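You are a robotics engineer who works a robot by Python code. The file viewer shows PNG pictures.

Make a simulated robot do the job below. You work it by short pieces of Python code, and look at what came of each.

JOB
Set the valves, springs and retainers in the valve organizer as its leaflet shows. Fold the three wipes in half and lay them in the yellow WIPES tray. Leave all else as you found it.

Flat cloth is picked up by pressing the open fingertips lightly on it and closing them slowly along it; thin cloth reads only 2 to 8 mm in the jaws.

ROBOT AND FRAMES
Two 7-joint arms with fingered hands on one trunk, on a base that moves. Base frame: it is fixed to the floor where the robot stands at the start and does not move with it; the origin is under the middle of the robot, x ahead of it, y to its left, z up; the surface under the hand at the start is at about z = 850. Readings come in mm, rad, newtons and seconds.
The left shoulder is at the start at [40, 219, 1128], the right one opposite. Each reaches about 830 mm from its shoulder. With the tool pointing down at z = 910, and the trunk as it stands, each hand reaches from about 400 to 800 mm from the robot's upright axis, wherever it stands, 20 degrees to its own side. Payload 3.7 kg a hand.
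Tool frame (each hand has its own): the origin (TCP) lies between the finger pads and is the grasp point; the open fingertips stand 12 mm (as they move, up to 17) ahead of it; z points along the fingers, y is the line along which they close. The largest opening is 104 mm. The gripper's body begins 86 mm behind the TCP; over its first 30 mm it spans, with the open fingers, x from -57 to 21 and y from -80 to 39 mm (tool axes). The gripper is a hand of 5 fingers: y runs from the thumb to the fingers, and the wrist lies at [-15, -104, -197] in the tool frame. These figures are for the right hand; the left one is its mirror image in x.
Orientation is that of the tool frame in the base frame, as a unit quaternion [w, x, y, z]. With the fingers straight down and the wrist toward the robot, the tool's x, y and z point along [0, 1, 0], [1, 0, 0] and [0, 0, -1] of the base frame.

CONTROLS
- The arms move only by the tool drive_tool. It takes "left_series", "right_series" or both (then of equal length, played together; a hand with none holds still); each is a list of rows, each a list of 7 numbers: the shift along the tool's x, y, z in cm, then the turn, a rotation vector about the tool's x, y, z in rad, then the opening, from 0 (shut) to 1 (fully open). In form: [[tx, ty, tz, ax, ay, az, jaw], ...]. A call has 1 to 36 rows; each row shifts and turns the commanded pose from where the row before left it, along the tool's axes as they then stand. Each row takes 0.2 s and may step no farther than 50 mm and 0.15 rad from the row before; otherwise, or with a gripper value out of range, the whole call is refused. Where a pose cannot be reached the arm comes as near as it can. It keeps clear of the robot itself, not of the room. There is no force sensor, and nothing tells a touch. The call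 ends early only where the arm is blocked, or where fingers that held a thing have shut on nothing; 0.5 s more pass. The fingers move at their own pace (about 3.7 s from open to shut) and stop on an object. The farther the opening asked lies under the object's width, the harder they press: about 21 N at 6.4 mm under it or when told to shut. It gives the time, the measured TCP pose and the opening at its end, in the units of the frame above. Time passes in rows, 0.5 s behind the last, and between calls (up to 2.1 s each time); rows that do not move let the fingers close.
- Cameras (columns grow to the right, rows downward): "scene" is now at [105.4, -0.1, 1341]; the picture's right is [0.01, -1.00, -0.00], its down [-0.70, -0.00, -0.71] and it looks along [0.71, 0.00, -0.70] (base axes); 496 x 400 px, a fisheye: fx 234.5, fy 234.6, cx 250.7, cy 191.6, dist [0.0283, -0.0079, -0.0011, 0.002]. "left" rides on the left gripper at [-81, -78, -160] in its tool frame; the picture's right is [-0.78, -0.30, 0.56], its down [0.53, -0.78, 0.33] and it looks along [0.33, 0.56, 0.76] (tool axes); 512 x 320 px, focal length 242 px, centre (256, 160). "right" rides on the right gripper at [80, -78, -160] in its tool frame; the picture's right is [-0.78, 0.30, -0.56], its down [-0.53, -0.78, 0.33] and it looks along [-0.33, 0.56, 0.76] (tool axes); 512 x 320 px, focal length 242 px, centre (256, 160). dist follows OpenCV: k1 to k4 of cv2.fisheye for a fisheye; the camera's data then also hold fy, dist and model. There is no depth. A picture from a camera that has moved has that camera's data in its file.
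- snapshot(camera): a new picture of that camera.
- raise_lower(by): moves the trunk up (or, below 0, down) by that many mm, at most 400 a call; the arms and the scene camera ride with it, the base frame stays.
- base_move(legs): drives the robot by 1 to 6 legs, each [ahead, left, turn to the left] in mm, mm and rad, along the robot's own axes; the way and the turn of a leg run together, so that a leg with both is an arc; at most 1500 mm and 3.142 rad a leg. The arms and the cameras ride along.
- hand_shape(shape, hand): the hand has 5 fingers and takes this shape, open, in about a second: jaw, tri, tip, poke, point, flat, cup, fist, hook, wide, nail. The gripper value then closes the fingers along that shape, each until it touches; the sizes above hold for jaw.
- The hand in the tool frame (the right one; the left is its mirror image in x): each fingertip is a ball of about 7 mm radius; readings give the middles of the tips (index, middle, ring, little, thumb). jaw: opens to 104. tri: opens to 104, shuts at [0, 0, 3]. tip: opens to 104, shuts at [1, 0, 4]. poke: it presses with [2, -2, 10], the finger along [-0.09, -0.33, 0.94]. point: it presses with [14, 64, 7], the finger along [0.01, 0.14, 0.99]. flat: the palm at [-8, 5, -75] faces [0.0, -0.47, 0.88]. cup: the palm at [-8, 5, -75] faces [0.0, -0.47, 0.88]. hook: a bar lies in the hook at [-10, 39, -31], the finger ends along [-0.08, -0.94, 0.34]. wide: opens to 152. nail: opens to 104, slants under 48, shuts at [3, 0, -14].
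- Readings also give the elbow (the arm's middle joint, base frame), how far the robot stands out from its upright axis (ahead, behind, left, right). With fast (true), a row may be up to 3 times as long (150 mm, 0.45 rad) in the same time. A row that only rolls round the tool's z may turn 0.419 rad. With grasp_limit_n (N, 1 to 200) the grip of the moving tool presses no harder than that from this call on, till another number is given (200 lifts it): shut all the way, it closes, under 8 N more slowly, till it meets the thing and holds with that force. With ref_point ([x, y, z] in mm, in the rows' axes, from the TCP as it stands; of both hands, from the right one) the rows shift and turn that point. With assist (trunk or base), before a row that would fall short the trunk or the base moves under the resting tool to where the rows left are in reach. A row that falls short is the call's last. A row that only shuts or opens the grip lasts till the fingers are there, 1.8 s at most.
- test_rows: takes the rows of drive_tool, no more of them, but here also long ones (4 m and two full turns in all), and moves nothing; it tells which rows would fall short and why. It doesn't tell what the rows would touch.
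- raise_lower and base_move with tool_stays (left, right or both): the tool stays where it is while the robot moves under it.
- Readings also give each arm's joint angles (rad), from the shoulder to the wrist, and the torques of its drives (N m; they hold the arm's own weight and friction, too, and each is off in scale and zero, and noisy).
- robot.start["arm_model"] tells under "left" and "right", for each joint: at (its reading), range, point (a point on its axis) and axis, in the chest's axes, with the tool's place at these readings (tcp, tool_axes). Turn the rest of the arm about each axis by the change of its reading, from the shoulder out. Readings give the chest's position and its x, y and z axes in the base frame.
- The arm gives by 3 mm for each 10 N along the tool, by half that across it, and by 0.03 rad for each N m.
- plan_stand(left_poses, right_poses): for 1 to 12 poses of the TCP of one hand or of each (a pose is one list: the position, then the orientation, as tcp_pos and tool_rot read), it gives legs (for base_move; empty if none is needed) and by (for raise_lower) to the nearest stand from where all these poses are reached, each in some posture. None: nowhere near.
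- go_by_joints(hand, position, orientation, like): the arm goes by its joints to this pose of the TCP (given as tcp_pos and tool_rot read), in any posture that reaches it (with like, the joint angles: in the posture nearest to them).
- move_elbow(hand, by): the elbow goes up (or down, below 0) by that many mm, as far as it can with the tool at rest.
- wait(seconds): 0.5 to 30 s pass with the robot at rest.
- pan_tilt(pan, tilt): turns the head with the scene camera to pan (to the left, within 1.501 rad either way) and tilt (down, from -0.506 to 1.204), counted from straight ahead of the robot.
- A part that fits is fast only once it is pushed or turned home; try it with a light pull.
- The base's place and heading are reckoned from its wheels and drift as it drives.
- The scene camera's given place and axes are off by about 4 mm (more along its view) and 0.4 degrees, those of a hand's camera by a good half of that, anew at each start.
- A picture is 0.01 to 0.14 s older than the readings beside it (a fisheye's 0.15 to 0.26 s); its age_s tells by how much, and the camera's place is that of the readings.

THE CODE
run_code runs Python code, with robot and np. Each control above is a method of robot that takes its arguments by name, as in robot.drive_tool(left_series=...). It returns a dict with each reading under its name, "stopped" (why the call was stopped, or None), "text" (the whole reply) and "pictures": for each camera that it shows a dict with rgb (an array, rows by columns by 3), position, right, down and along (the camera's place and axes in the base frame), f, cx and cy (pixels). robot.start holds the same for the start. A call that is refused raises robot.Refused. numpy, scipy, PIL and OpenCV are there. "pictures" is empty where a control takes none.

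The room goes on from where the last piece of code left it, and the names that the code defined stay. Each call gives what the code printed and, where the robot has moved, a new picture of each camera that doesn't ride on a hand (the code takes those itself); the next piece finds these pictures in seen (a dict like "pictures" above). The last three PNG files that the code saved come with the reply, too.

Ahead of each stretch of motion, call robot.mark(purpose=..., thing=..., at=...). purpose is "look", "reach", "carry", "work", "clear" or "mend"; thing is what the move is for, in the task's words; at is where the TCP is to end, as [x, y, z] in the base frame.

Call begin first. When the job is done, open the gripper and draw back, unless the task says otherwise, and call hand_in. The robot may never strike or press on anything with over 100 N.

Request:
begin()

```text
The code runs in /workdir/runs/start0.
clock: 0.0
left_tcp_pos: [529.9, 153.7, 1078.5]
left_tool_rot: [0.001, 0.705, 0.709, 0.002]
left_width: 103.6
left_shape: jaw
left_fingertips: [[-6.4, 58.1, 3.3], [11.5, 58.7, 3.9], [28.7, 60.1, -0.3], [43.2, 57.3, -19.1], [0.4, -58.1, 1.9]]
left_joint angles: [1.595, 0.661, -1.101, 1.789, 1.105, -1.719, 0.981]
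left_joint torques: [13.92, 0.13, 6.48, -0.32, -0.53, 0.39, 0.1]
left_elbow: [301.0, 400.2, 1142.9]
right_tcp_pos: [436.6, -223.3, 1056.4]
right_tool_rot: [-0.005, 0.707, 0.707, -0.003]
right_width: 103.6
right_shape: jaw
right_fingertips: [[5.7, 57.6, 2.7], [-10.7, 59.0, 4.8], [-27.5, 58.2, 0.3], [-43.1, 56.4, -19.1], [-0.5, -59.0, 1.8]]
right_joint angles: [1.552, 1.025, -1.058, 2.176, -1.874, 1.696, -2.093]
right_joint torques: [10.86, 0.23, 5.67, -0.5, -0.64, -0.44, -0.03]
right_elbow: [219.9, -481.0, 1134.0]
trunk travel left (down, up): [-365.0, 107.0]
robot x, y, heading: [4.1, 1.3, 0.001]
stands out: [610.0, 360.0, 470.0, 560.0]
chest position: [2.2, -0.5, 1127.2]
chest axes: [[1.0, 0.0, -0.002], [0.0, 1.0, 0.0005], [0.002, -0.0005, 1.0]]
head pan, tilt: [0.005, 0.775]
at 0 s; pictures: scene
```

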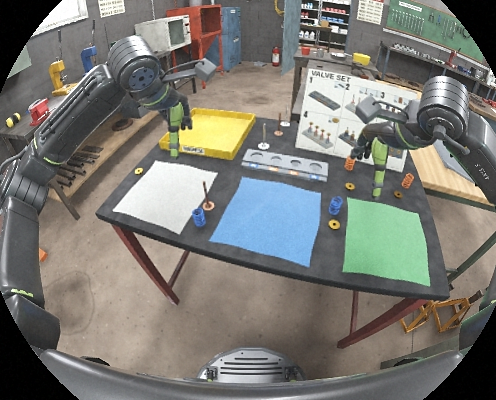

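```python
from PIL import Image
import cv2, json
S=robot.start
print(S.keys())
def save(p,name,scale=2,crop=None):
    im=Image.fromarray(np.array(p['rgb']).astype(np.uint8))
    if crop: im=im.crop(crop)
    im=im.resize((int(im.width*scale),int(im.height*scale)),Image.BICUBIC)
    im.save(name)
pics={}
for c in ['scene','left','right']:
    r=robot.snapshot(camera=c)
    pics[c]=r['pictures'][c]
    print(c,{k:v for k,v in pics[c].items() if k!='rgb'})
save(pics['scene'],'s.png',3)
save(pics['left'],'l.png',2.5)
save(pics['right'],'r.png',2.5)
print(S['arm_model'])
```

```text
dict_keys(['stopped', 'text', 'clock', 'left_tcp_pos', 'left_tool_rot', 'left_width', 'left_shape', 'left_fingertips', 'left_joint angles', 'left_joint torques', 'left_elbow', 'right_tcp_pos', 'right_tool_rot', 'right_width', 'right_shape', 'right_fingertips', 'right_joint angles', 'right_joint torques', 'right_elbow', 'trunk travel left (down, up)', 'robot x, y, heading', 'stands out', 'chest position', 'chest axes', 'head pan, tilt', 'pictures', 'arm_model'])
scene {'position': array([ 1.054e+02, -1.000e-01,  1.341e+03]), 'right': array([ 6.e-03, -1.e+00, -5.e-04]), 'down': array([-0.7009, -0.0039, -0.7132]), 'along': array([ 0.7132,  0.0046, -0.701 ]), 'f': 234.5, 'cx': 250.7, 'cy': 191.6, 'fy': 234.6, 'dist': array([ 0.0283, -0.0079, -0.0011,  0.002 ]), 'model': 'fisheye', 'age_s': 0.251}
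left {'position': array([ 451.7,   71.4, 1238.3]), 'right': array([-0.2903, -0.7764, -0.5595]), 'down': array([-0.7783,  0.5317, -0.334 ]), 'along': array([ 0.5567,  0.3385, -0.7586]), 'f': 242.0, 'cx': 256.0, 'cy': 160.0, 'age_s': 0.075}
right {'position': array([ 360.2, -143.6, 1216.5]), 'right': array([ 0.301 , -0.7786,  0.5506]), 'down': array([-0.7802, -0.5332, -0.3274]), 'along': array([ 0.5484, -0.331 , -0.7679]), 'f': 242.0, 'cx': 256.0, 'cy': 160.0, 'age_s': 0.064}
{'left': {'at': [1.59453, 0.66061, -1.102, 1.78914, 1.10427, -1.71897, 0.9807], 'range': [[-1.15192, 2.96706], [-0.40143, 2.56563], [-2.56563, 2.56563], [0.03491, 2.51327], [-2.86234, 2.86234], [-2.00713, 2.00713], [-3.00197, 3.00197]], 'point': [[37.7, 151.1, 0.6], [37.7, 219.7, 0.6], [112.8, 278.0, 2.5], [298.8, 400.2, 16.2], [349.5, 332.3, 60.9], [419.6, 168.9, 150.6], [453.0, 169.2, 106.9]], 'axis': [[0.0, -1.0, 0.0005], [-0.0258, 0.0005, 0.9997], [-0.7893, -0.6136, -0.0201], [0.3001, -0.3571, -0.8845], [-0.352, 0.8204, -0.4506], [-0.6569, -0.5595, -0.5054], [-0.6075, -0.0042, 0.7943]], 'slides': [False, False, False, False, False, False, False], 'tcp': [525.5, 154.7, -45.9], 'tool_axes': [[-0.0055, 1.0, 0.0011], [1.0, 0.0055, 0.0072], [0.0072, 0.0012, -1.0]]}, 'right': {'at': [1.55195, 1.02433, -1.05715, 2.17677, -1.87466, 1.69576, -2.09282], 'range': [[-1.15192, 2.96706], [-0.40143, 2.56563], [-2.56563, 2.56563], [0.03491, 2.51327], [-2.86234, 2.86234], [-2.00713, 2.00713], [-3.00197, 3.00197]], 'point': [[37.7, -150.1, 0.7], [37.7, -218.6, 0.8], [87.2, -299.9, 0.0], [217.6, -480.6, 7.7], [264.9, -409.0, 50.3], [329.1, -238.0, 129.6], [361.9, -237.9, 85.5]], 'axis': [[0.0, -1.0, 0.0005], [-0.0167, -0.0005, -0.9999], [0.5196, -0.8544, -0.0083], [-0.4051, -0.2549, 0.878], [0.3223, 0.8589, 0.3981],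 [-0.6952, 0.5002, -0.5163], [0.5973, 0.0025, -0.802]], 'slides': [False, False, False, False, False, False, False], 'tcp': [432.4, -222.4, -68.2], 'tool_axes': [[-0.0001, 1.0, 0.0031], [1.0, 0.0001, -0.0056], [-0.0056, 0.0031, -1.0]]}}
at 0 s; pictures: s.png, l.png, r.png
```

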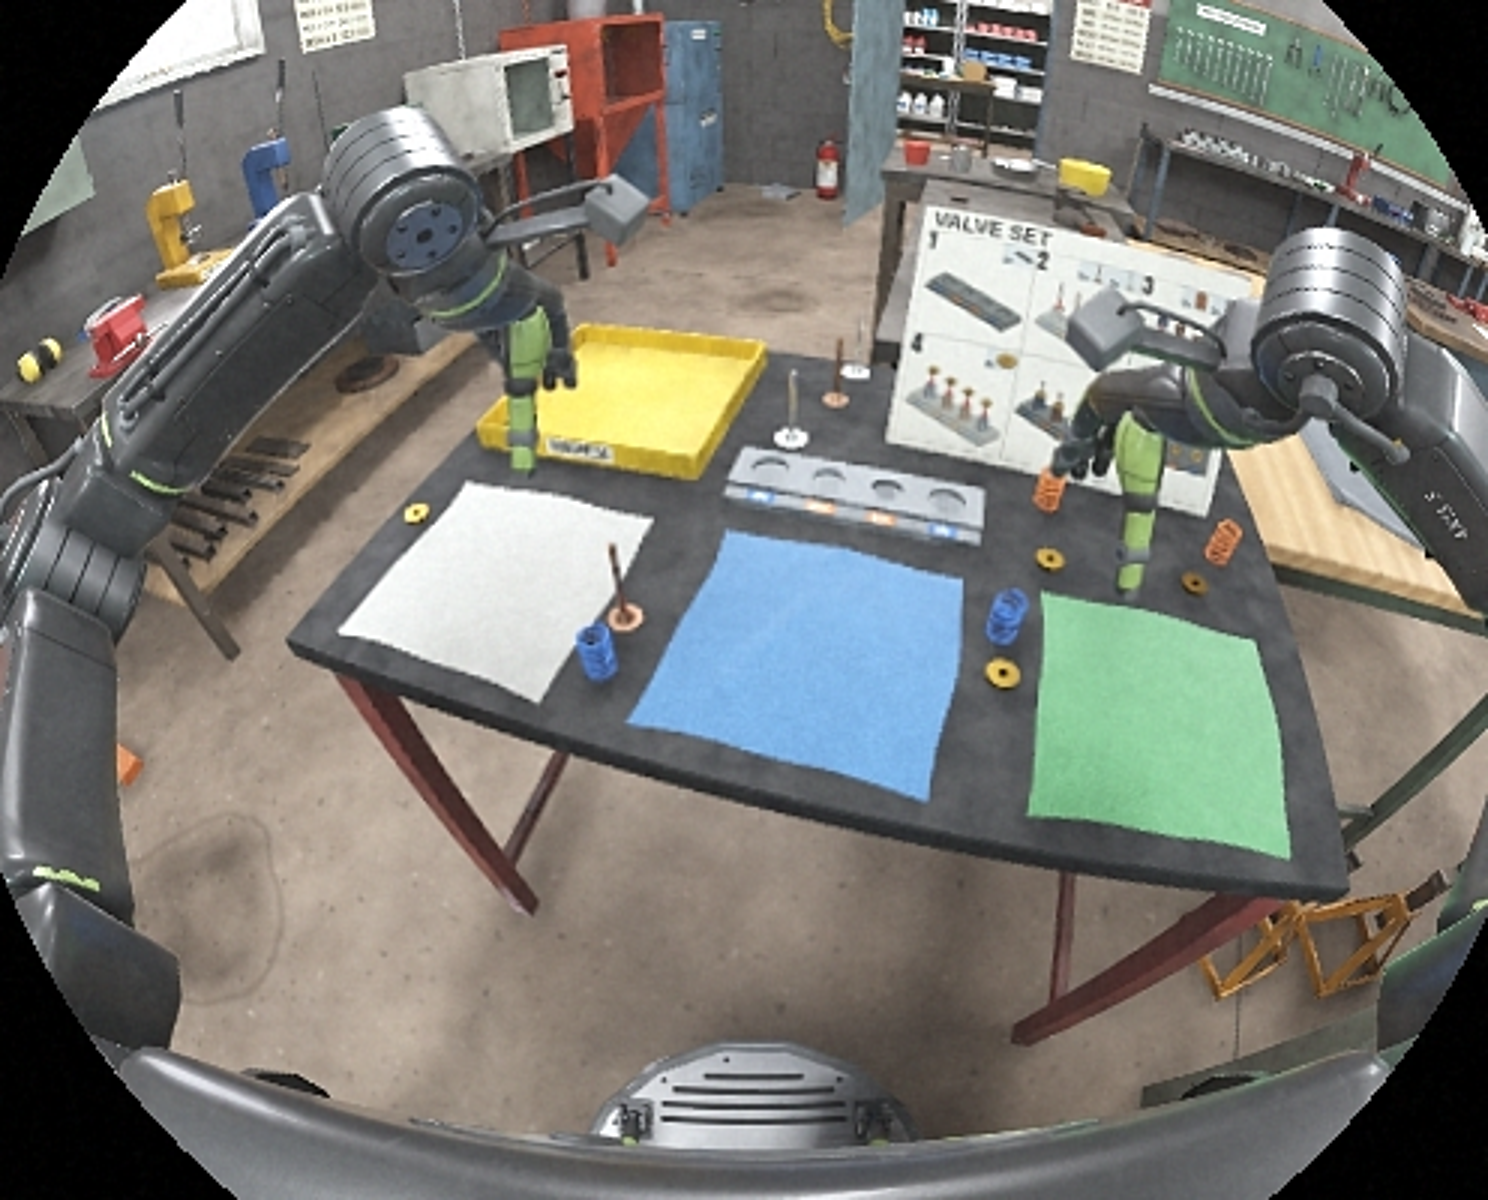

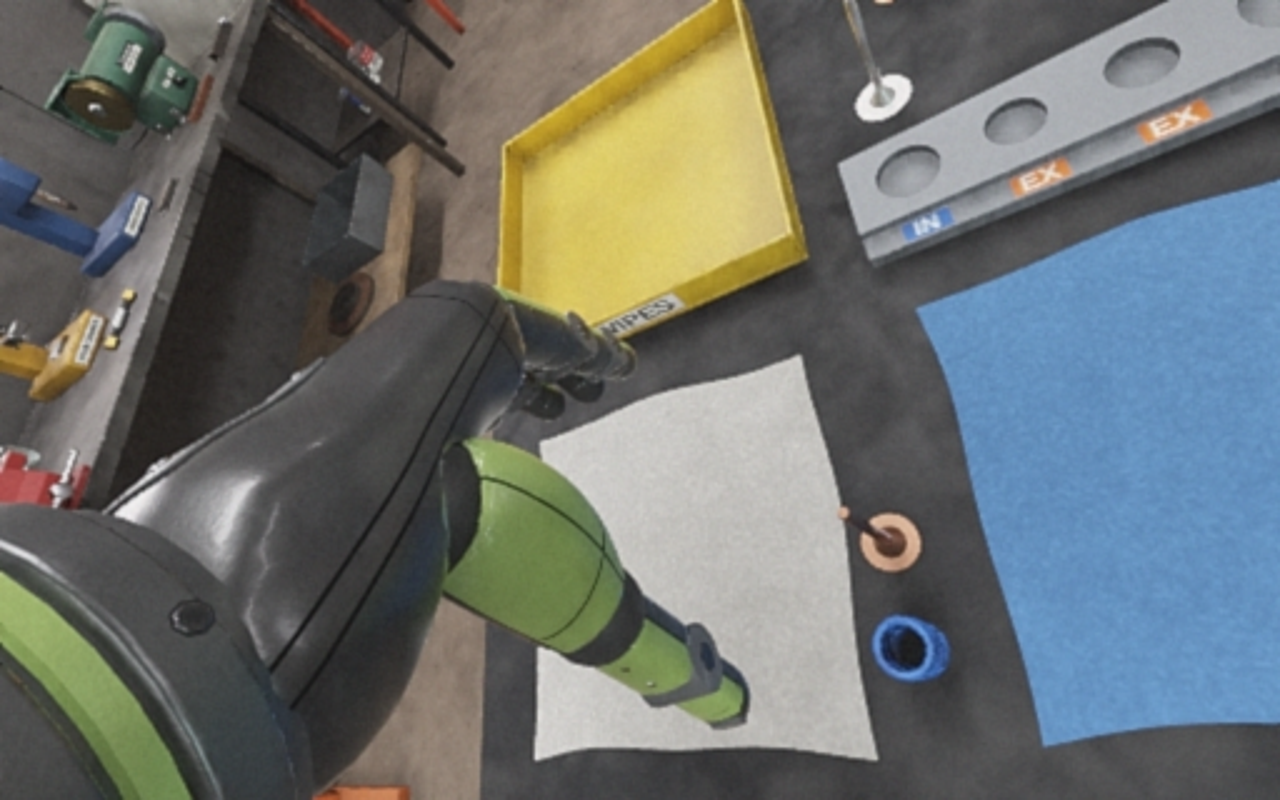

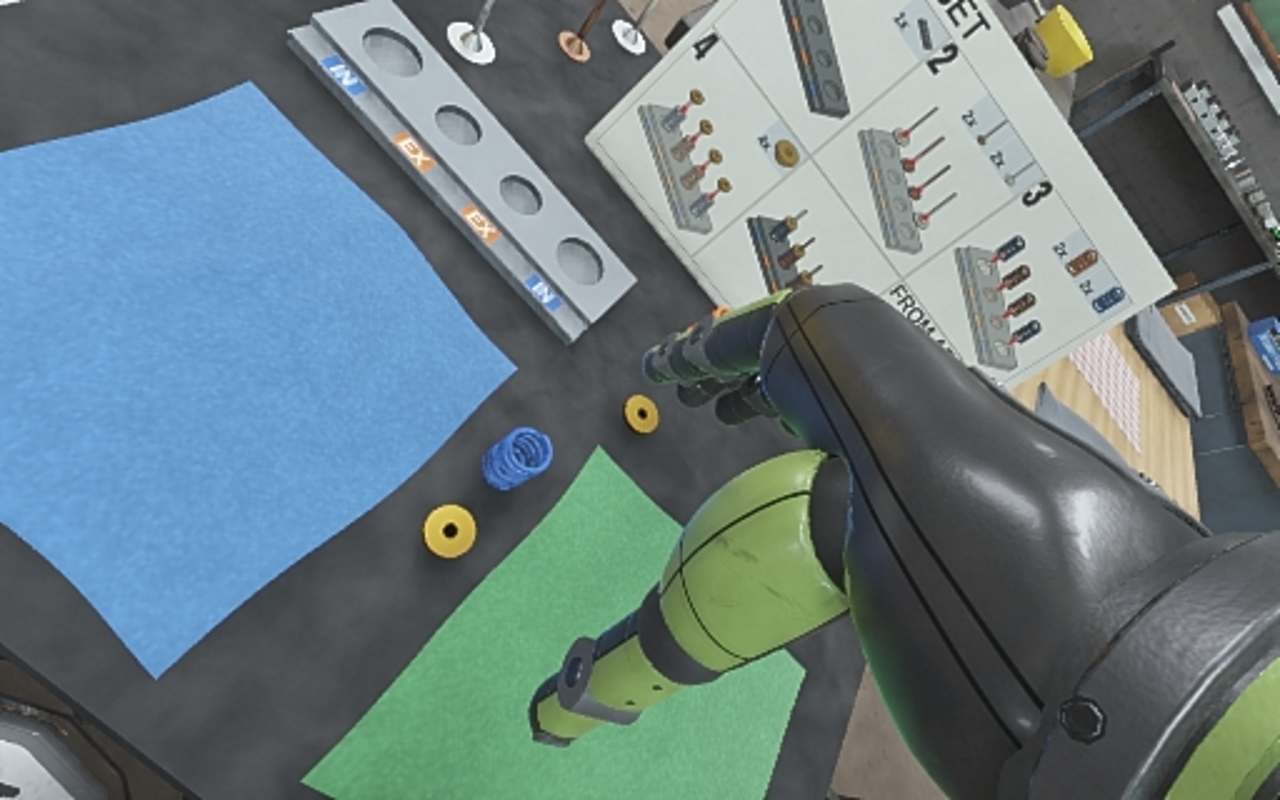

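```python
from scipy.spatial.transform import Rotation as Rot
from PIL import ImageDraw
def avg(c,n=8):
    acc=None
    for i in range(n):
        p=robot.snapshot(camera=c)['pictures'][c]
        a=np.array(p['rgb']).astype(float)
        acc=a if acc is None else acc+a
    p=dict(p); p['rgb']=np.clip(acc/n,0,255).astype(np.uint8); return p
def proj(p,X):
    X=np.asarray(X,float); d=X-np.array(p['position'])
    x=d@np.array(p['right']); y=d@np.array(p['down']); z=d@np.array(p['along'])
    if p.get('model')=='fisheye':
        r=np.hypot(x,y); th=np.arctan2(r,z); k=p['dist']
        td=th*(1+k[0]*th**2+k[1]*th**4+k[2]*th**6+k[3]*th**8)
        s=td/np.maximum(r,1e-9)
        return np.stack([p['cx']+p['f']*x*s,p['cy']+p['fy']*y*s],-1)
    z=np.where(z>1e-6,z,1e-6)
    return np.stack([p['cx']+p['f']*x/z,p['cy']+p['f']*y/z],-1)
def ray(p,u,v):
    if p.get('model')=='fisheye':
        x=(u-p['cx'])/p['f']; y=(v-p['cy'])/p['fy']; td=np.hypot(x,y); k=p['dist']; th=td
        for i in range(20): th=td/(1+k[0]*th**2+k[1]*th**4+k[2]*th**6+k[3]*th**8)
        d=np.array([x/td*np.sin(th),y/td*np.sin(th),np.cos(th)])
    else:
        d=np.array([(u-p['cx'])/p['f'],(v-p['cy'])/p['f'],1.]); d/=np.linalg.norm(d)
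    w=d[0]*np.array(p['right'])+d[1]*np.array(p['down'])+d[2]*np.array(p['along'])
    return w/np.linalg.norm(w)
def onz(p,u,v,z):
    d=ray(p,u,v); o=np.array(p['position']); return o+d*(z-o[2])/d[2]
def tri(obs):
    A=np.zeros((3,3)); b=np.zeros(3)
    for p,u,v in obs:
        d=ray(p,u,v); M=np.eye(3)-np.outer(d,d); A+=M; b+=M@np.array(p['position'])
    X=np.linalg.solve(A,b)
    return X,[round(float(np.linalg.norm(np.cross(X-p['position'],ray(p,u,v)))),1) for p,u,v in obs]
def plane_img(p,o,ex,ey,w,h,s):
    uu,vv=np.meshgrid(np.arange(int(w*s))/s,np.arange(int(h*s))/s)
    X=np.array(o)+uu[...,None]*np.array(ex)+vv[...,None]*np.array(ey)
    q=proj(p,X).astype(np.float32)
    return cv2.remap(np.array(p['rgb']).astype(np.uint8),q[...,0],q[...,1],cv2.INTER_CUBIC)
def top(p,name,z=850,x=(250,900),y=(-550,550),s=1.3,grid=50):
    im=Image.fromarray(plane_img(p,[x[1],y[1],z],[0,-1,0],[-1,0,0],y[1]-y[0],x[1]-x[0],s))
    d=ImageDraw.Draw(im,'RGBA')
    if grid:
        for gx in range(int(np.ceil(x[0]/grid))*grid,int(x[1])+1,grid):
            d.line([(0,(x[1]-gx)*s),(im.width,(x[1]-gx)*s)],fill=(255,255,255,70)); d.text((2,(x[1]-gx)*s),str(gx),fill=(255,255,0))
        for gy in range(int(np.ceil(y[0]/grid))*grid,int(y[1])+1,grid):
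            d.line([((y[1]-gy)*s,0),((y[1]-gy)*s,im.height)],fill=(255,255,255,70)); d.text(((y[1]-gy)*s+2,2),str(gy),fill=(255,255,0))
    if name: im.save(name)
    return im
P0={c:avg(c) for c in ['scene','left','right']}
top(P0['scene'],'ts.png',x=(250,1000),y=(-600,600),s=1.2)
top(P0['left'],'tl.png',x=(250,1000),y=(-600,600),s=1.2)
top(P0['right'],'tr.png',x=(250,1000),y=(-600,600),s=1.2)
```

```text
at 0 s; pictures: ts.png, tl.png, tr.png
```

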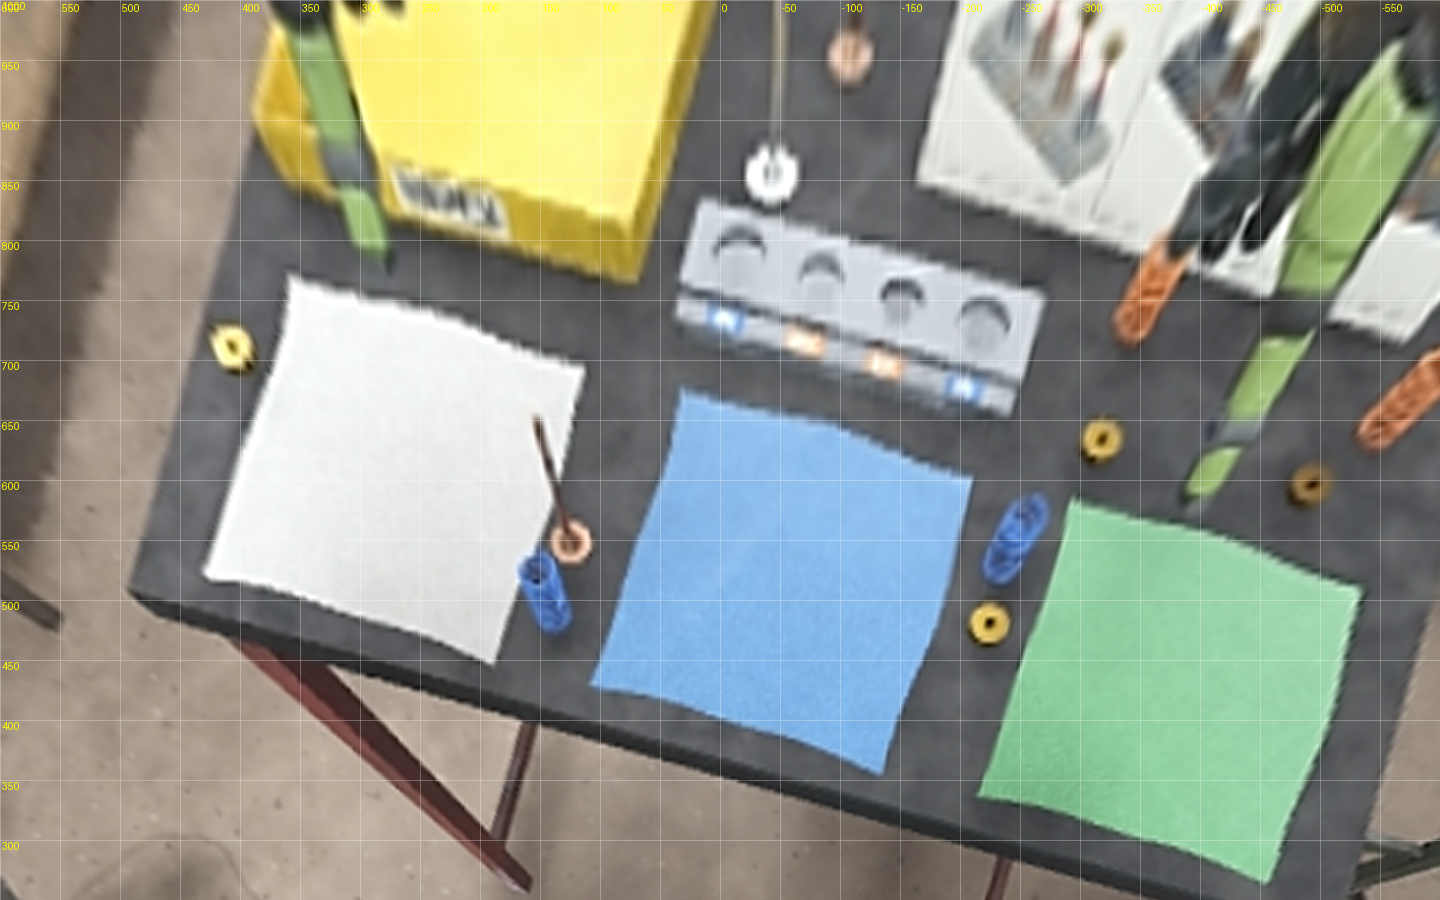

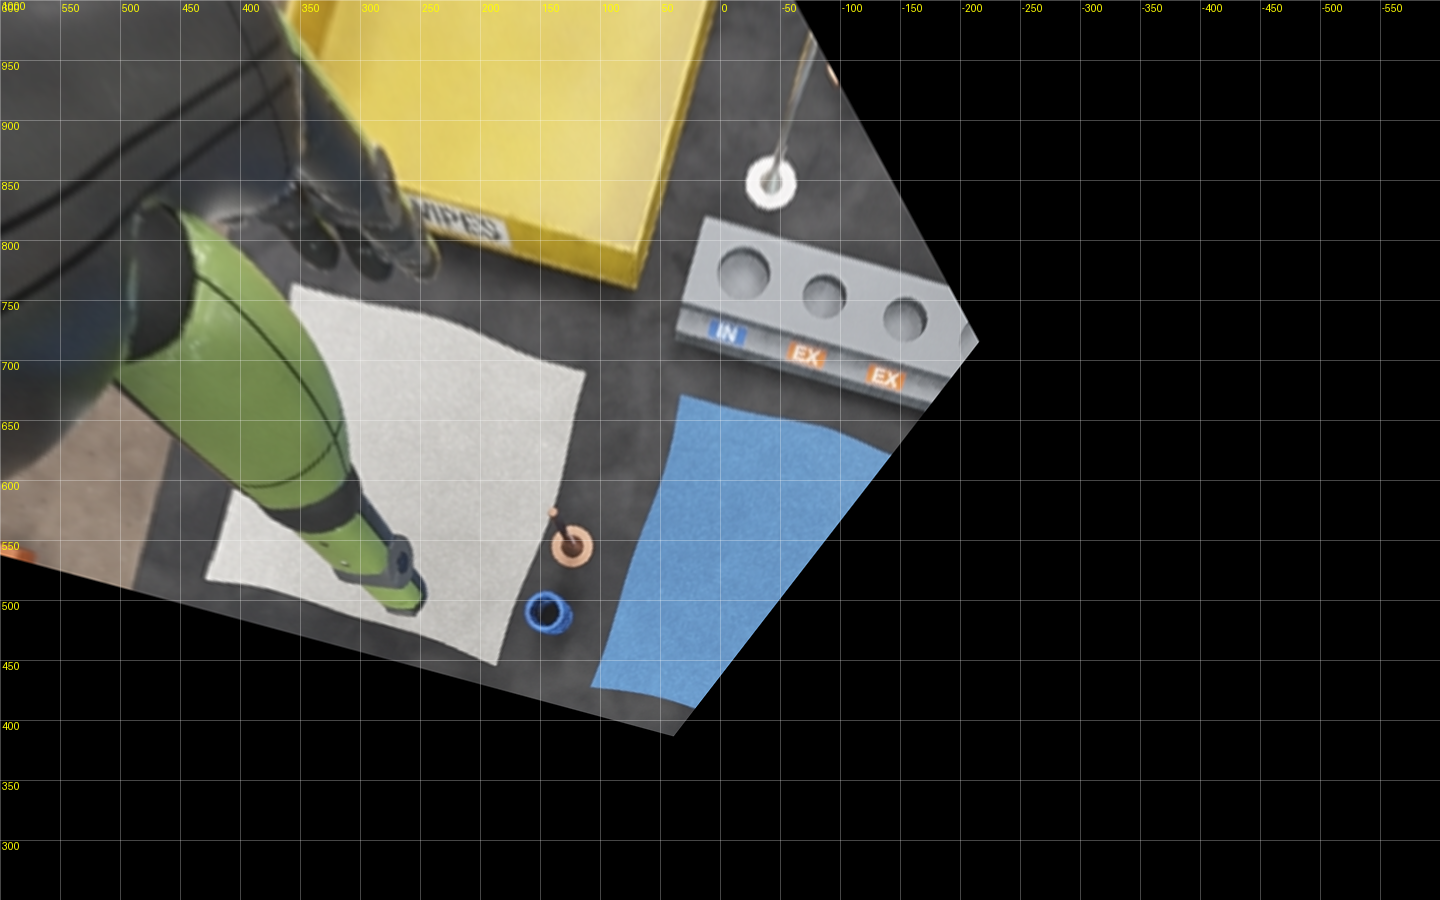

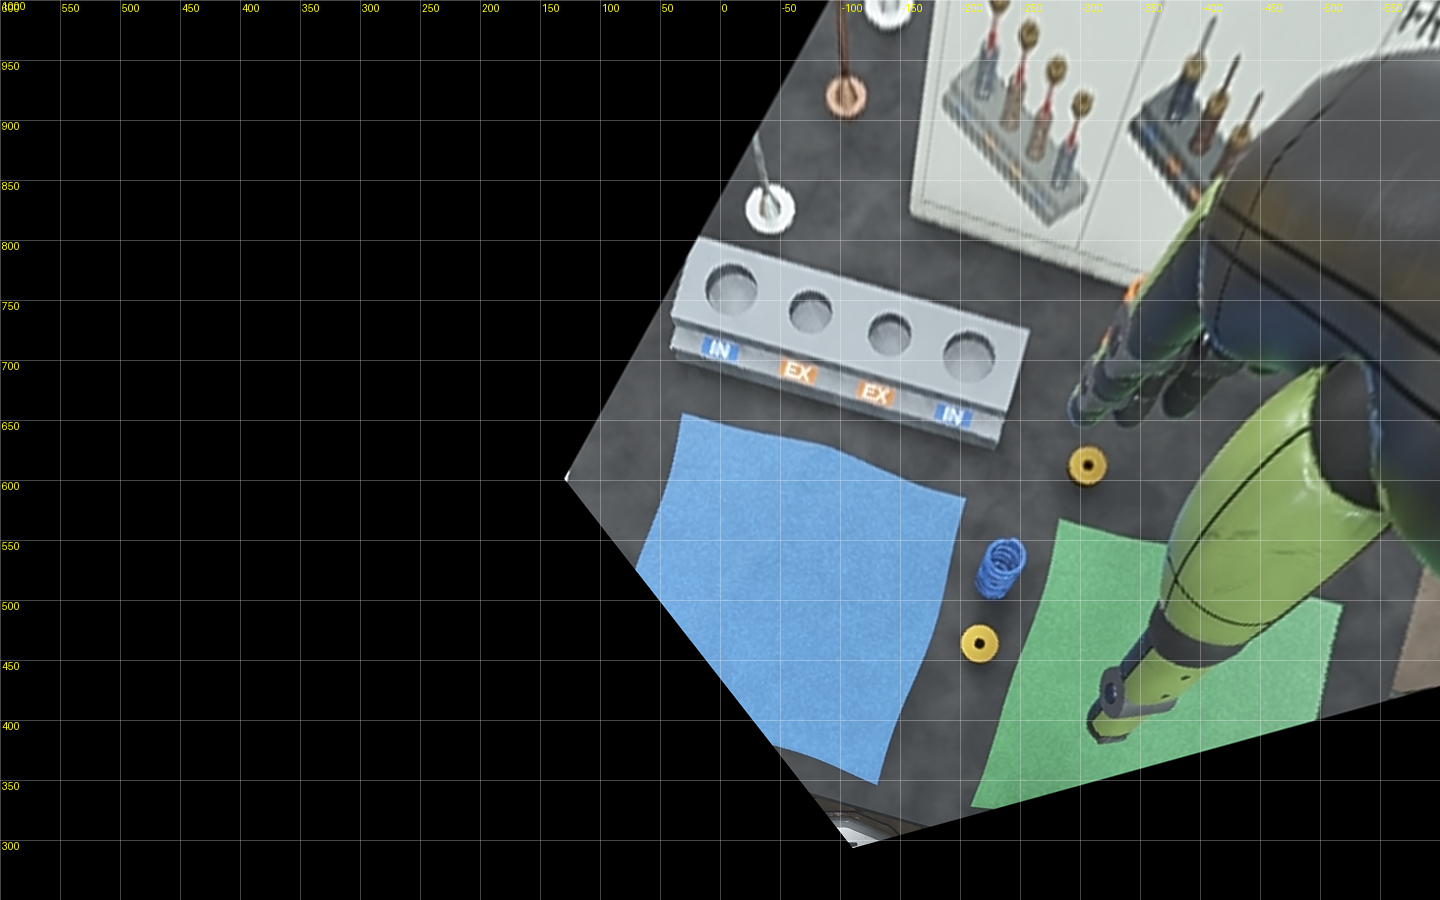

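```python
pr=P0['right'];ps=P0['scene'];pl=P0['left']
# leaflet corners
X1,e=tri([(pr,587/2.5,139/2.5),(ps,889/3,440/3)]);print(X1,e)
def virt(p,target,name,fov=30,W=1200,H=900,up=[0,0,1]):
    o=np.array(p['position']); a=np.array(target)-o; a/=np.linalg.norm(a)
    r=np.cross(a,up); r/=np.linalg.norm(r); d=np.cross(a,r)
    f=W/2/np.tan(np.radians(fov/2))
    uu,vv=np.meshgrid(np.arange(W)-W/2,np.arange(H)-H/2)
    X=o+ (a*f+uu[...,None]*r+vv[...,None]*d)
    q=proj(p,X).astype(np.float32)
    im=cv2.remap(np.array(p['rgb']).astype(np.uint8),q[...,0],q[...,1],cv2.INTER_CUBIC)
    if name: Image.fromarray(im).save(name)
    return dict(rgb=im,position=o,right=r,down=d,along=a,f=f,cx=W/2,cy=H/2)
virt(pr,[830,-370,990],'a.png',fov=60,W=1400,H=1000)
virt(ps,[830,-370,990],'b.png',fov=42,W=1400,H=1000)
```

```text
[ 784.64277557 -157.47060411  888.30738447] [4.8, 4.8]
at 0 s; pictures: a.png, b.png
```

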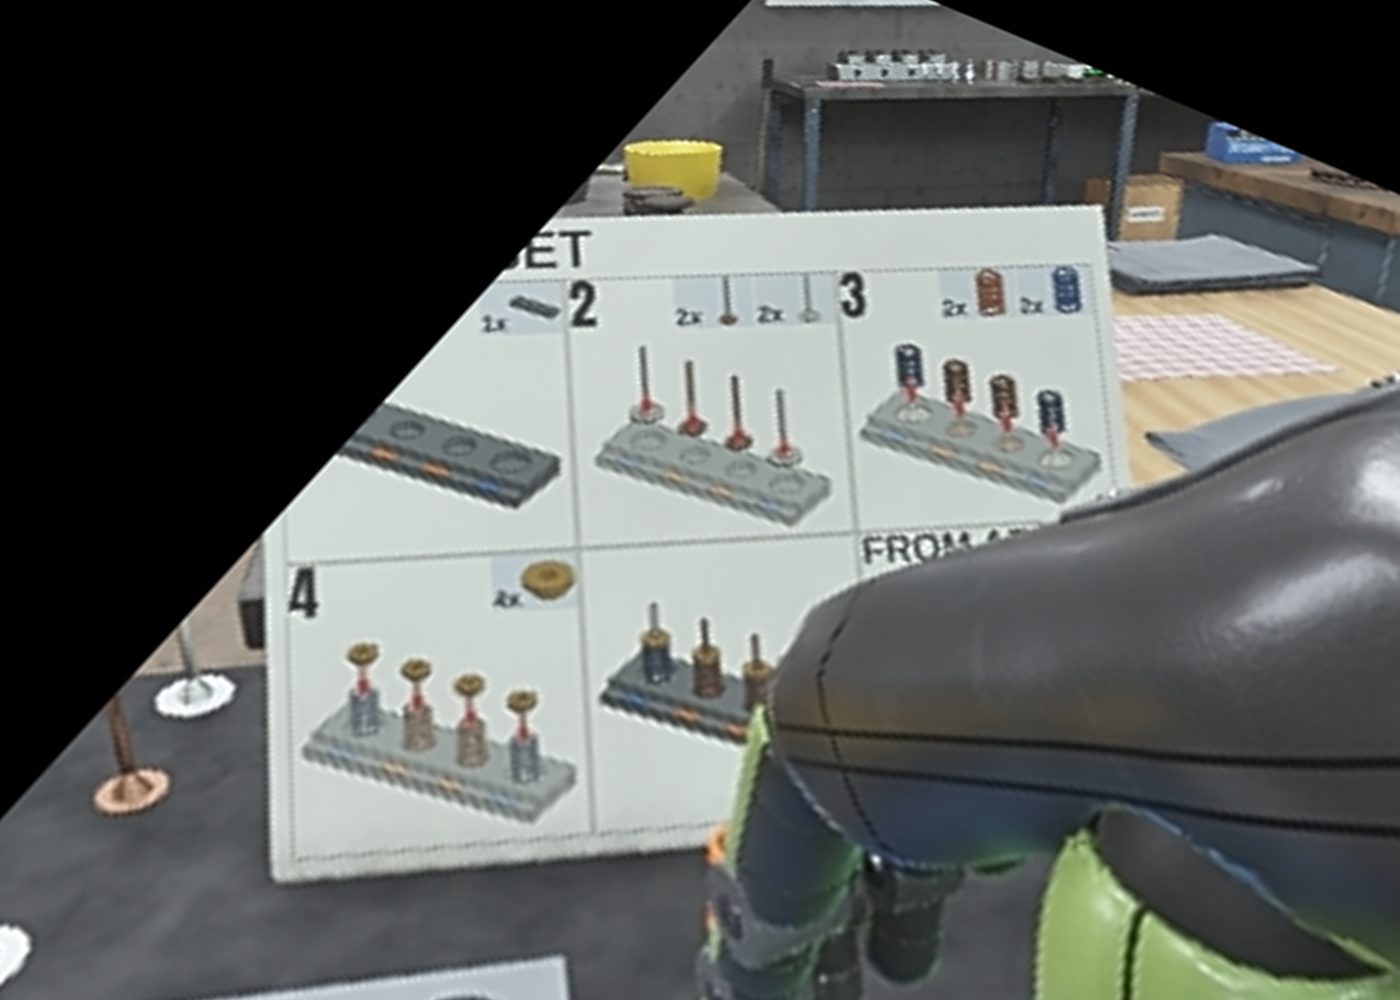

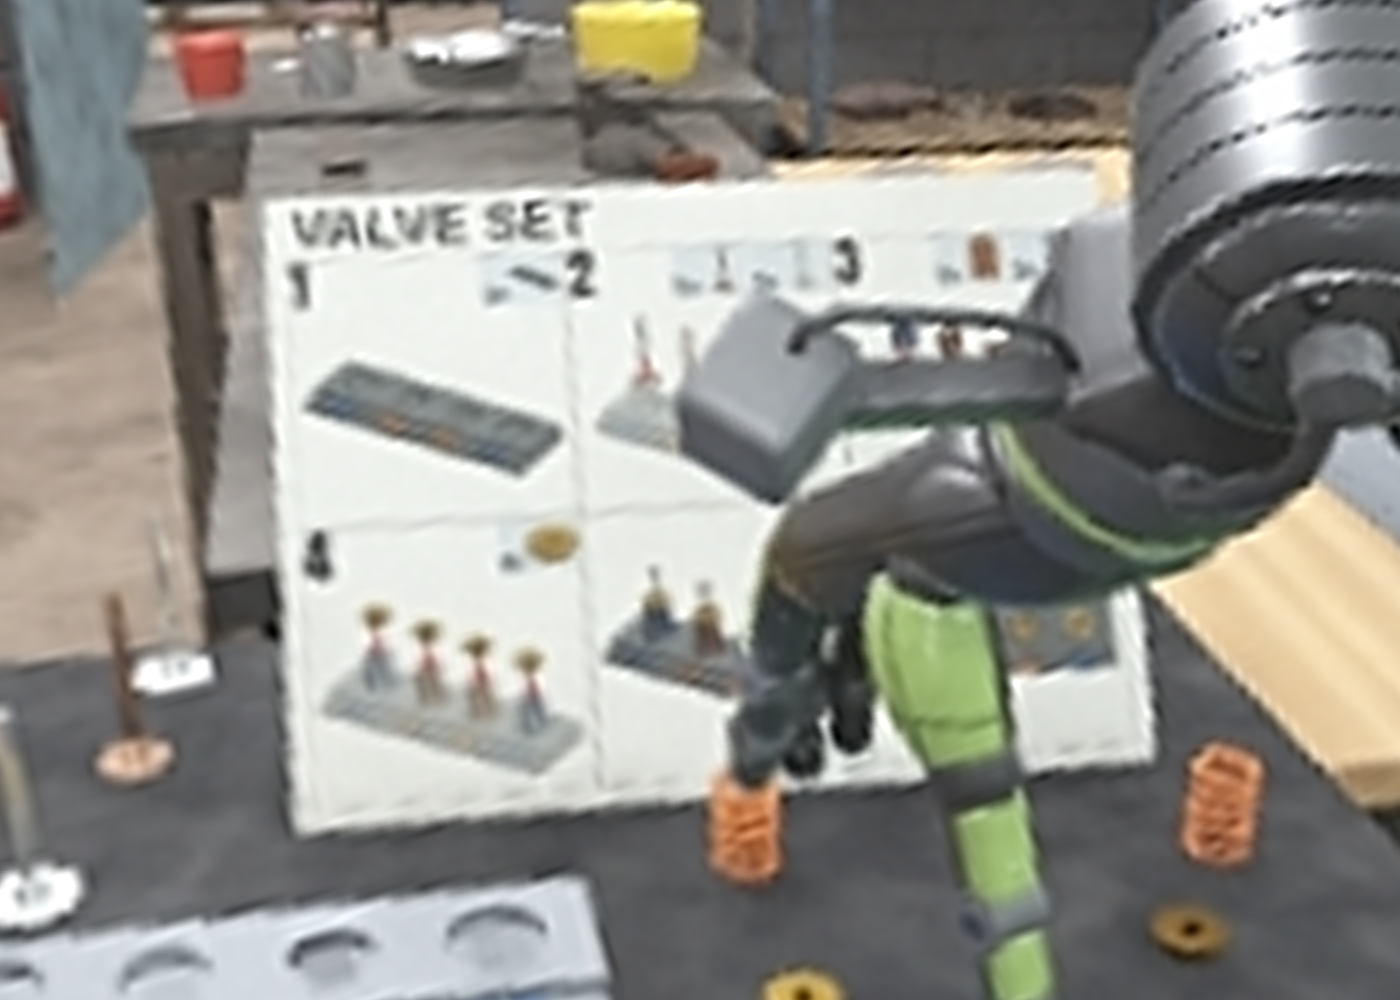

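```python
def fromtop(p,px,py,z=850,x1=1000,y1=600,s=1.2):
    return proj(p,[x1-py/s,y1-px/s,z])
pts={
'blueFL':[(ps,681,388),(pl,681,394),(pr,682,413)],
'blueFR':[(ps,973,477),(pr,966,498)],
'blueNR':[(ps,882,774),(pr,878,785)],
'blueNL':[(ps,591,686),(pl,591,687)],
'greenNL':[(ps,977,795),(pr,971,807)],
'greenFL':[(ps,1070,498),(pr,1059,519)],
'greenFR':[(ps,1363,589),(pr,1343,605)],
'whFL':[(ps,289,274),(pl,292,283)],
'whFR':[(ps,585,367),(pl,586,372)],
'whNR':[(ps,495,665),(pl,496,666)],
'whNL':[(ps,203,578),(pl,205,580)],
'valveW1':[(ps,772,174),(pl,771,183),(pr,770,208)],
'valveC1':[(ps,571,542),(pl,572,546)],
'valveC2':[(ps,850,57),(pr,846,96)],
'ret1':[(ps,989,623),(pr,980,643)],
'ret2':[(ps,1102,439),(pr,1088,465)],
'orgFL':[(ps,702,199),(pl,706,216),(pr,699,237)],
'orgFR':[(ps,1046,294),(pr,1029,329)],
}
for k,o in pts.items():
    X,e=tri([(p,*fromtop(p,a,b)) for p,a,b in o]); print(k,X.round(1),e)
X,e=tri([(p,*fromtop(p,a,b)) for p,a,b in pts['blueFL'][1:]]);print(X,e)
for h in ['left','right']:
    print(S[h+'_tcp_pos'],S[h+'_tool_rot'])
```

```text
blueFL [663.9  32.5 854.5] [4.8, 4.5, 9.1]
blueFR [ 564.6 -197.2  885.7] [2.3, 2.3]
blueNR [ 346.8 -131.5  865.3] [0.8, 0.8]
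blueNL [427.6 107.3 851.1] [0.1, 0.1]
greenNL [ 329.  -206.1  868.1] [0.2, 0.2]
greenFL [ 543.4 -266.4  892.5] [0.0, 0.0]
greenFR [ 488.3 -503.7  872.4] [5.2, 5.2]
whFL [755.6 349.7 861.2] [1.0, 1.0]
whFR [685.6 110.9 857. ] [0.0, 0.0]
whNR [445.  186.6 851.2] [0.3, 0.3]
whNL [516.4 428.4 851.8] [0.6, 0.6]
valveW1 [836.6 -41.2 854.9] [6.1, 4.2, 10.0]
valveC1 [543.7 122.7 855.1] [0.1, 0.1]
valveC2 [ 898.8 -104.3  872.6] [7.7, 7.7]
ret1 [ 454.9 -209.5  883.5] [0.6, 0.6]
ret2 [ 573.9 -281.9  905.9] [0.2, 0.2]
orgFL [799.1  14.3 866.1] [6.2, 4.1, 10.2]
orgFR [ 655.7 -233.   922.9] [2.8, 2.8]
[668.60690387  34.21826801 843.44767616] [6.2, 6.2]
[529.9, 153.7, 1078.5] [0.001, 0.705, 0.709, 0.002]
[436.6, -223.3, 1056.4] [-0.005, 0.707, 0.707, -0.003]
at 0 s; pictures: none, as the robot has not moved
```

```python
def Rq(q): return Rot.from_quat([q[1],q[2],q[3],q[0]]).as_matrix()
def qR(R):
    q=Rot.from_matrix(R).as_quat(); return [q[3],q[0],q[1],q[2]]
def tips(st,h): return np.array(st[h+'_tcp_pos'])+np.array(st[h+'_fingertips'])@Rq(st[h+'_tool_rot']).T
def overlay(p,Xs,name,scale=2.5,crop=None,rad=None,col=(255,0,0)):
    im=Image.fromarray(np.array(p['rgb']).astype(np.uint8))
    ox=oy=0
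    if crop: im=im.crop(crop); ox,oy=crop[:2]
    im=im.resize((int(im.width*scale),int(im.height*scale)),Image.BICUBIC)
    d=ImageDraw.Draw(im)
    for X in Xs:
        u,v=proj(p,X); u=(u-ox+0.5)*scale; v=(v-oy+0.5)*scale
        r=2 if rad is None else rad*p['f']/np.linalg.norm(np.array(X)-p['position'])*scale
        d.ellipse([u-r,v-r,u+r,v+r],outline=col)
    if name: im.save(name)
    return im
overlay(pr,tips(S,'right'),'a.png',rad=7)
overlay(pl,tips(S,'left'),'b.png',rad=7)
overlay(ps,np.vstack([tips(S,'left'),tips(S,'right')]),'c.png',rad=7,scale=5,crop=(140,90,420,220))
from scipy.optimize import least_squares
def corr(p,dp,dr):
    q=dict(p); R=Rot.from_rotvec(dr).as_matrix()
    q['position']=np.array(p['position'])+dp
    for k in ['right','down','along']: q[k]=R@np.array(p[k])
    return q
flat=['blueFL','blueFR','blueNR','blueNL','greenNL','greenFL','greenFR','whFL','whFR','whNR','whNL']
def res(x):
    cams={id(ps):corr(ps,x[0:3],x[3:6]),id(pl):corr(pl,x[6:9],x[9:12]),id(pr):corr(pr,x[12:15],x[15:18])}
    r=list(x[0:3]/4)+list(x[3:6]/0.007)+list(x[6:9]/4)+list(x[9:12]/0.008)+list(x[12:15]/4)+list(x[15:18]/0.008)+[(x[18]-850)/10]
    for i,k in enumerate(flat):
        X=[x[19+2*i],x[20+2*i],x[18]]
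        for p,a,b in pts[k]:
            r+=list((proj(cams[id(p)],X)-fromtop(p,a,b))/0.4)
    return np.array(r)
x0=np.zeros(19+2*len(flat)); x0[18]=850
for i,k in enumerate(flat): x0[19+2*i]=1000-pts[k][0][2]/1.2; x0[20+2*i]=600-pts[k][0][1]/1.2
sol=least_squares(res,x0,x_scale='jac'); np.set_printoptions(precision=4,suppress=True,linewidth=150)
print(sol.x[:19],sol.cost); print(dict(zip(flat,sol.x[19:].reshape(-1,2).round(1).tolist())))
```

```text
[ -0.4051   0.0631  -2.2362   0.0021   0.0067   0.0003  -2.3082   0.8526  -1.0559   0.0003   0.0026  -0.0007   2.7133  -0.9157   3.7851  -0.0029
  -0.008   -0.0022 846.9191] 3.7073569446207535
{'blueFL': [669.1, 33.2], 'blueFR': [596.1, -208.9], 'blueNR': [351.3, -133.5], 'blueNL': [424.1, 108.6], 'greenNL': [332.6, -212.3], 'greenFL': [578.1, -288.4], 'greenFR': [503.9, -531.0], 'whFL': [762.5, 358.3], 'whFR': [687.5, 112.7], 'whNR': [441.7, 188.3], 'whNL': [513.9, 431.7]}
at 0 s; pictures: a.png, b.png, c.png
```

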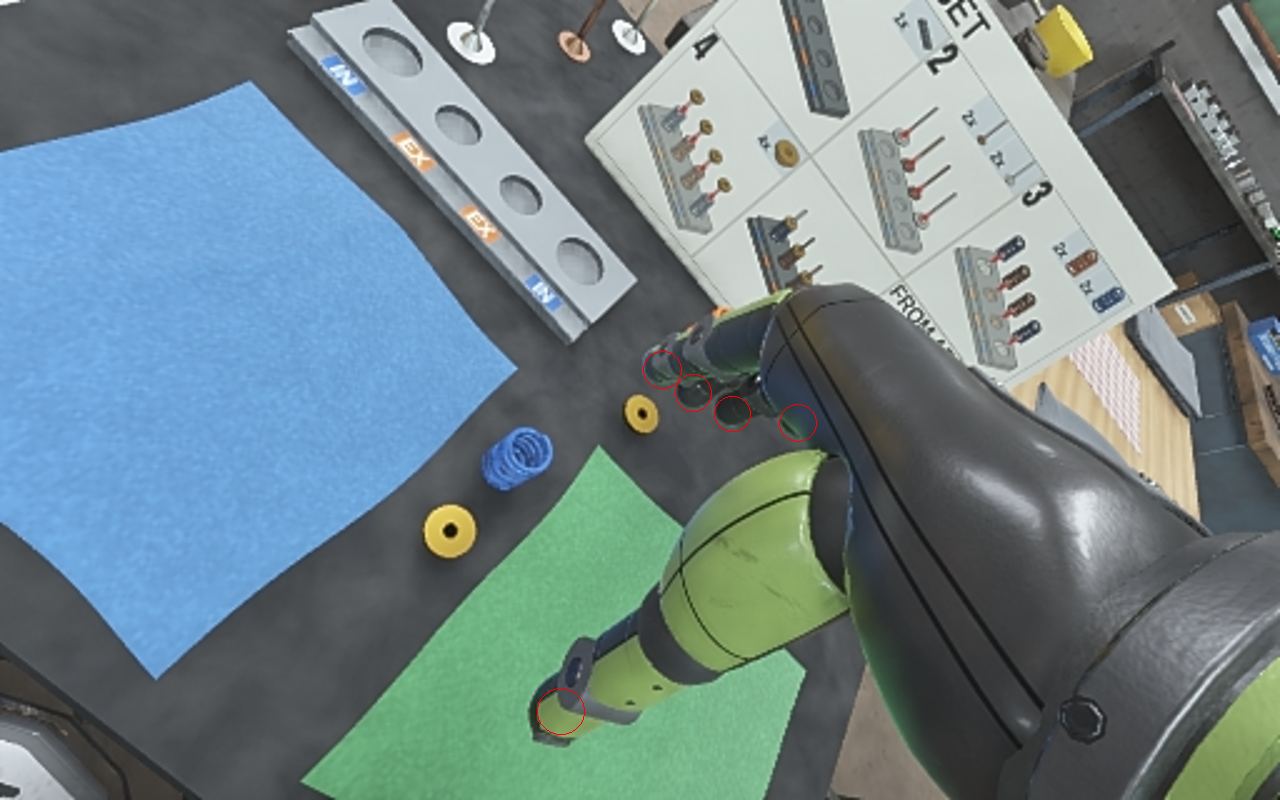

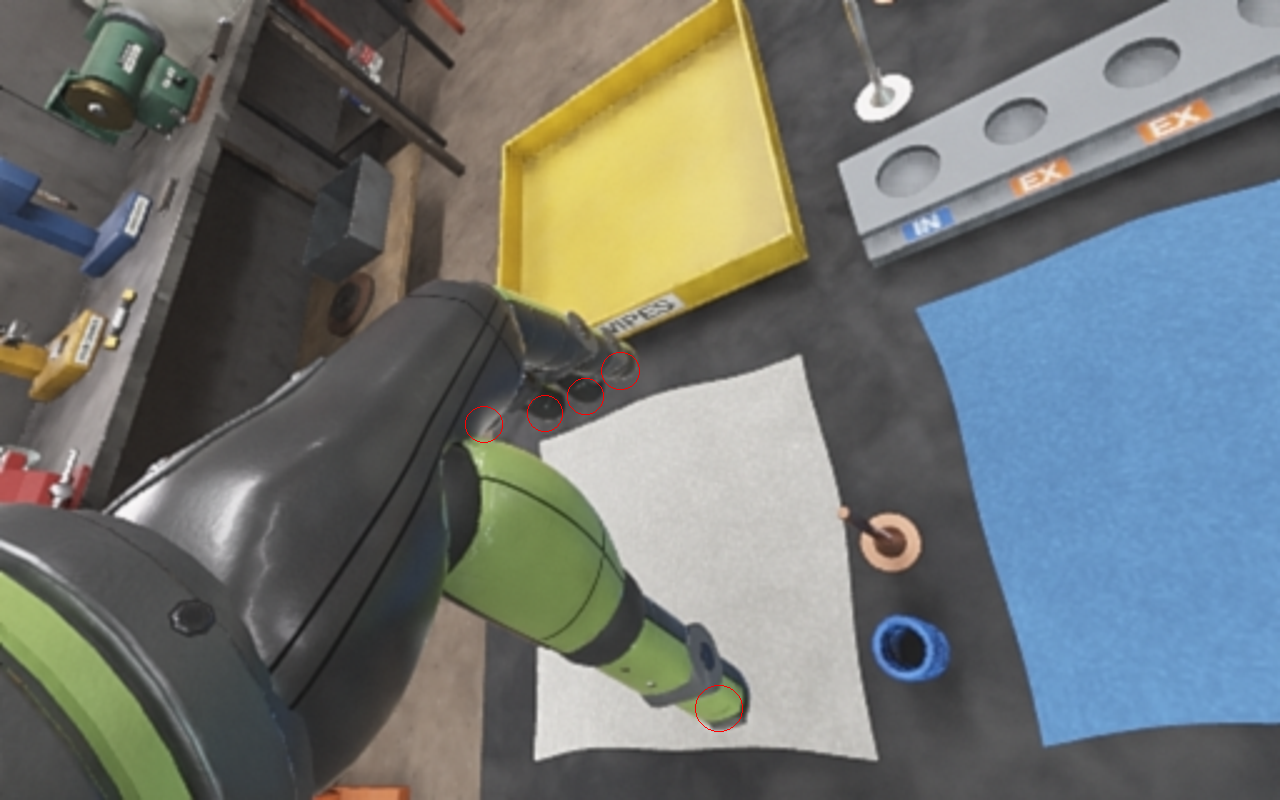

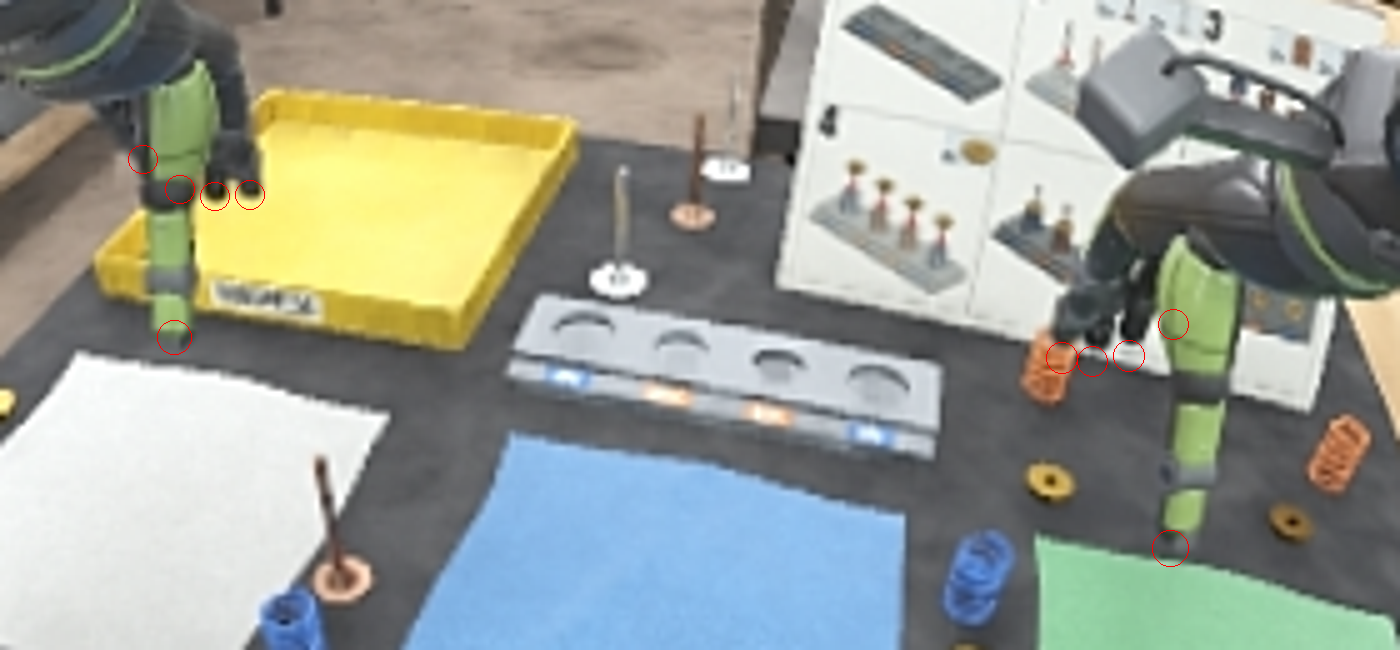

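```python
x=sol.x
cs=corr(ps,x[0:3],x[3:6]);cl=corr(pl,x[6:9],x[9:12]);cr=corr(pr,x[12:15],x[15:18])
ZT=847.
def crop(p,box,name=None,scale=8,step=10):
    im=Image.fromarray(np.array(p['rgb']).astype(np.uint8)).crop(box)
    im=im.resize((im.width*scale,im.height*scale),Image.BICUBIC)
    d=ImageDraw.Draw(im,'RGBA')
    for u in range((box[0]//step+1)*step,box[2],step):
        d.line([((u-box[0]+.5)*scale,0),((u-box[0]+.5)*scale,8)],fill=(255,255,0)); d.text(((u-box[0]+.5)*scale+2,8),str(u),fill=(255,255,0))
    for v in range((box[1]//step+1)*step,box[3],step):
        d.line([(0,(v-box[1]+.5)*scale),(8,(v-box[1]+.5)*scale)],fill=(255,255,0)); d.text((10,(v-box[1]+.5)*scale),str(v),fill=(255,255,0))
    if name: im.save(name)
    return im
crop(cs,(230,95,350,190),'a.png',12)
crop(cl,(320,0,512,120),'b.png',8)
crop(cr,(110,0,290,240),'c.png',6)
```

```text
at 0 s; pictures: a.png, b.png, c.png
```

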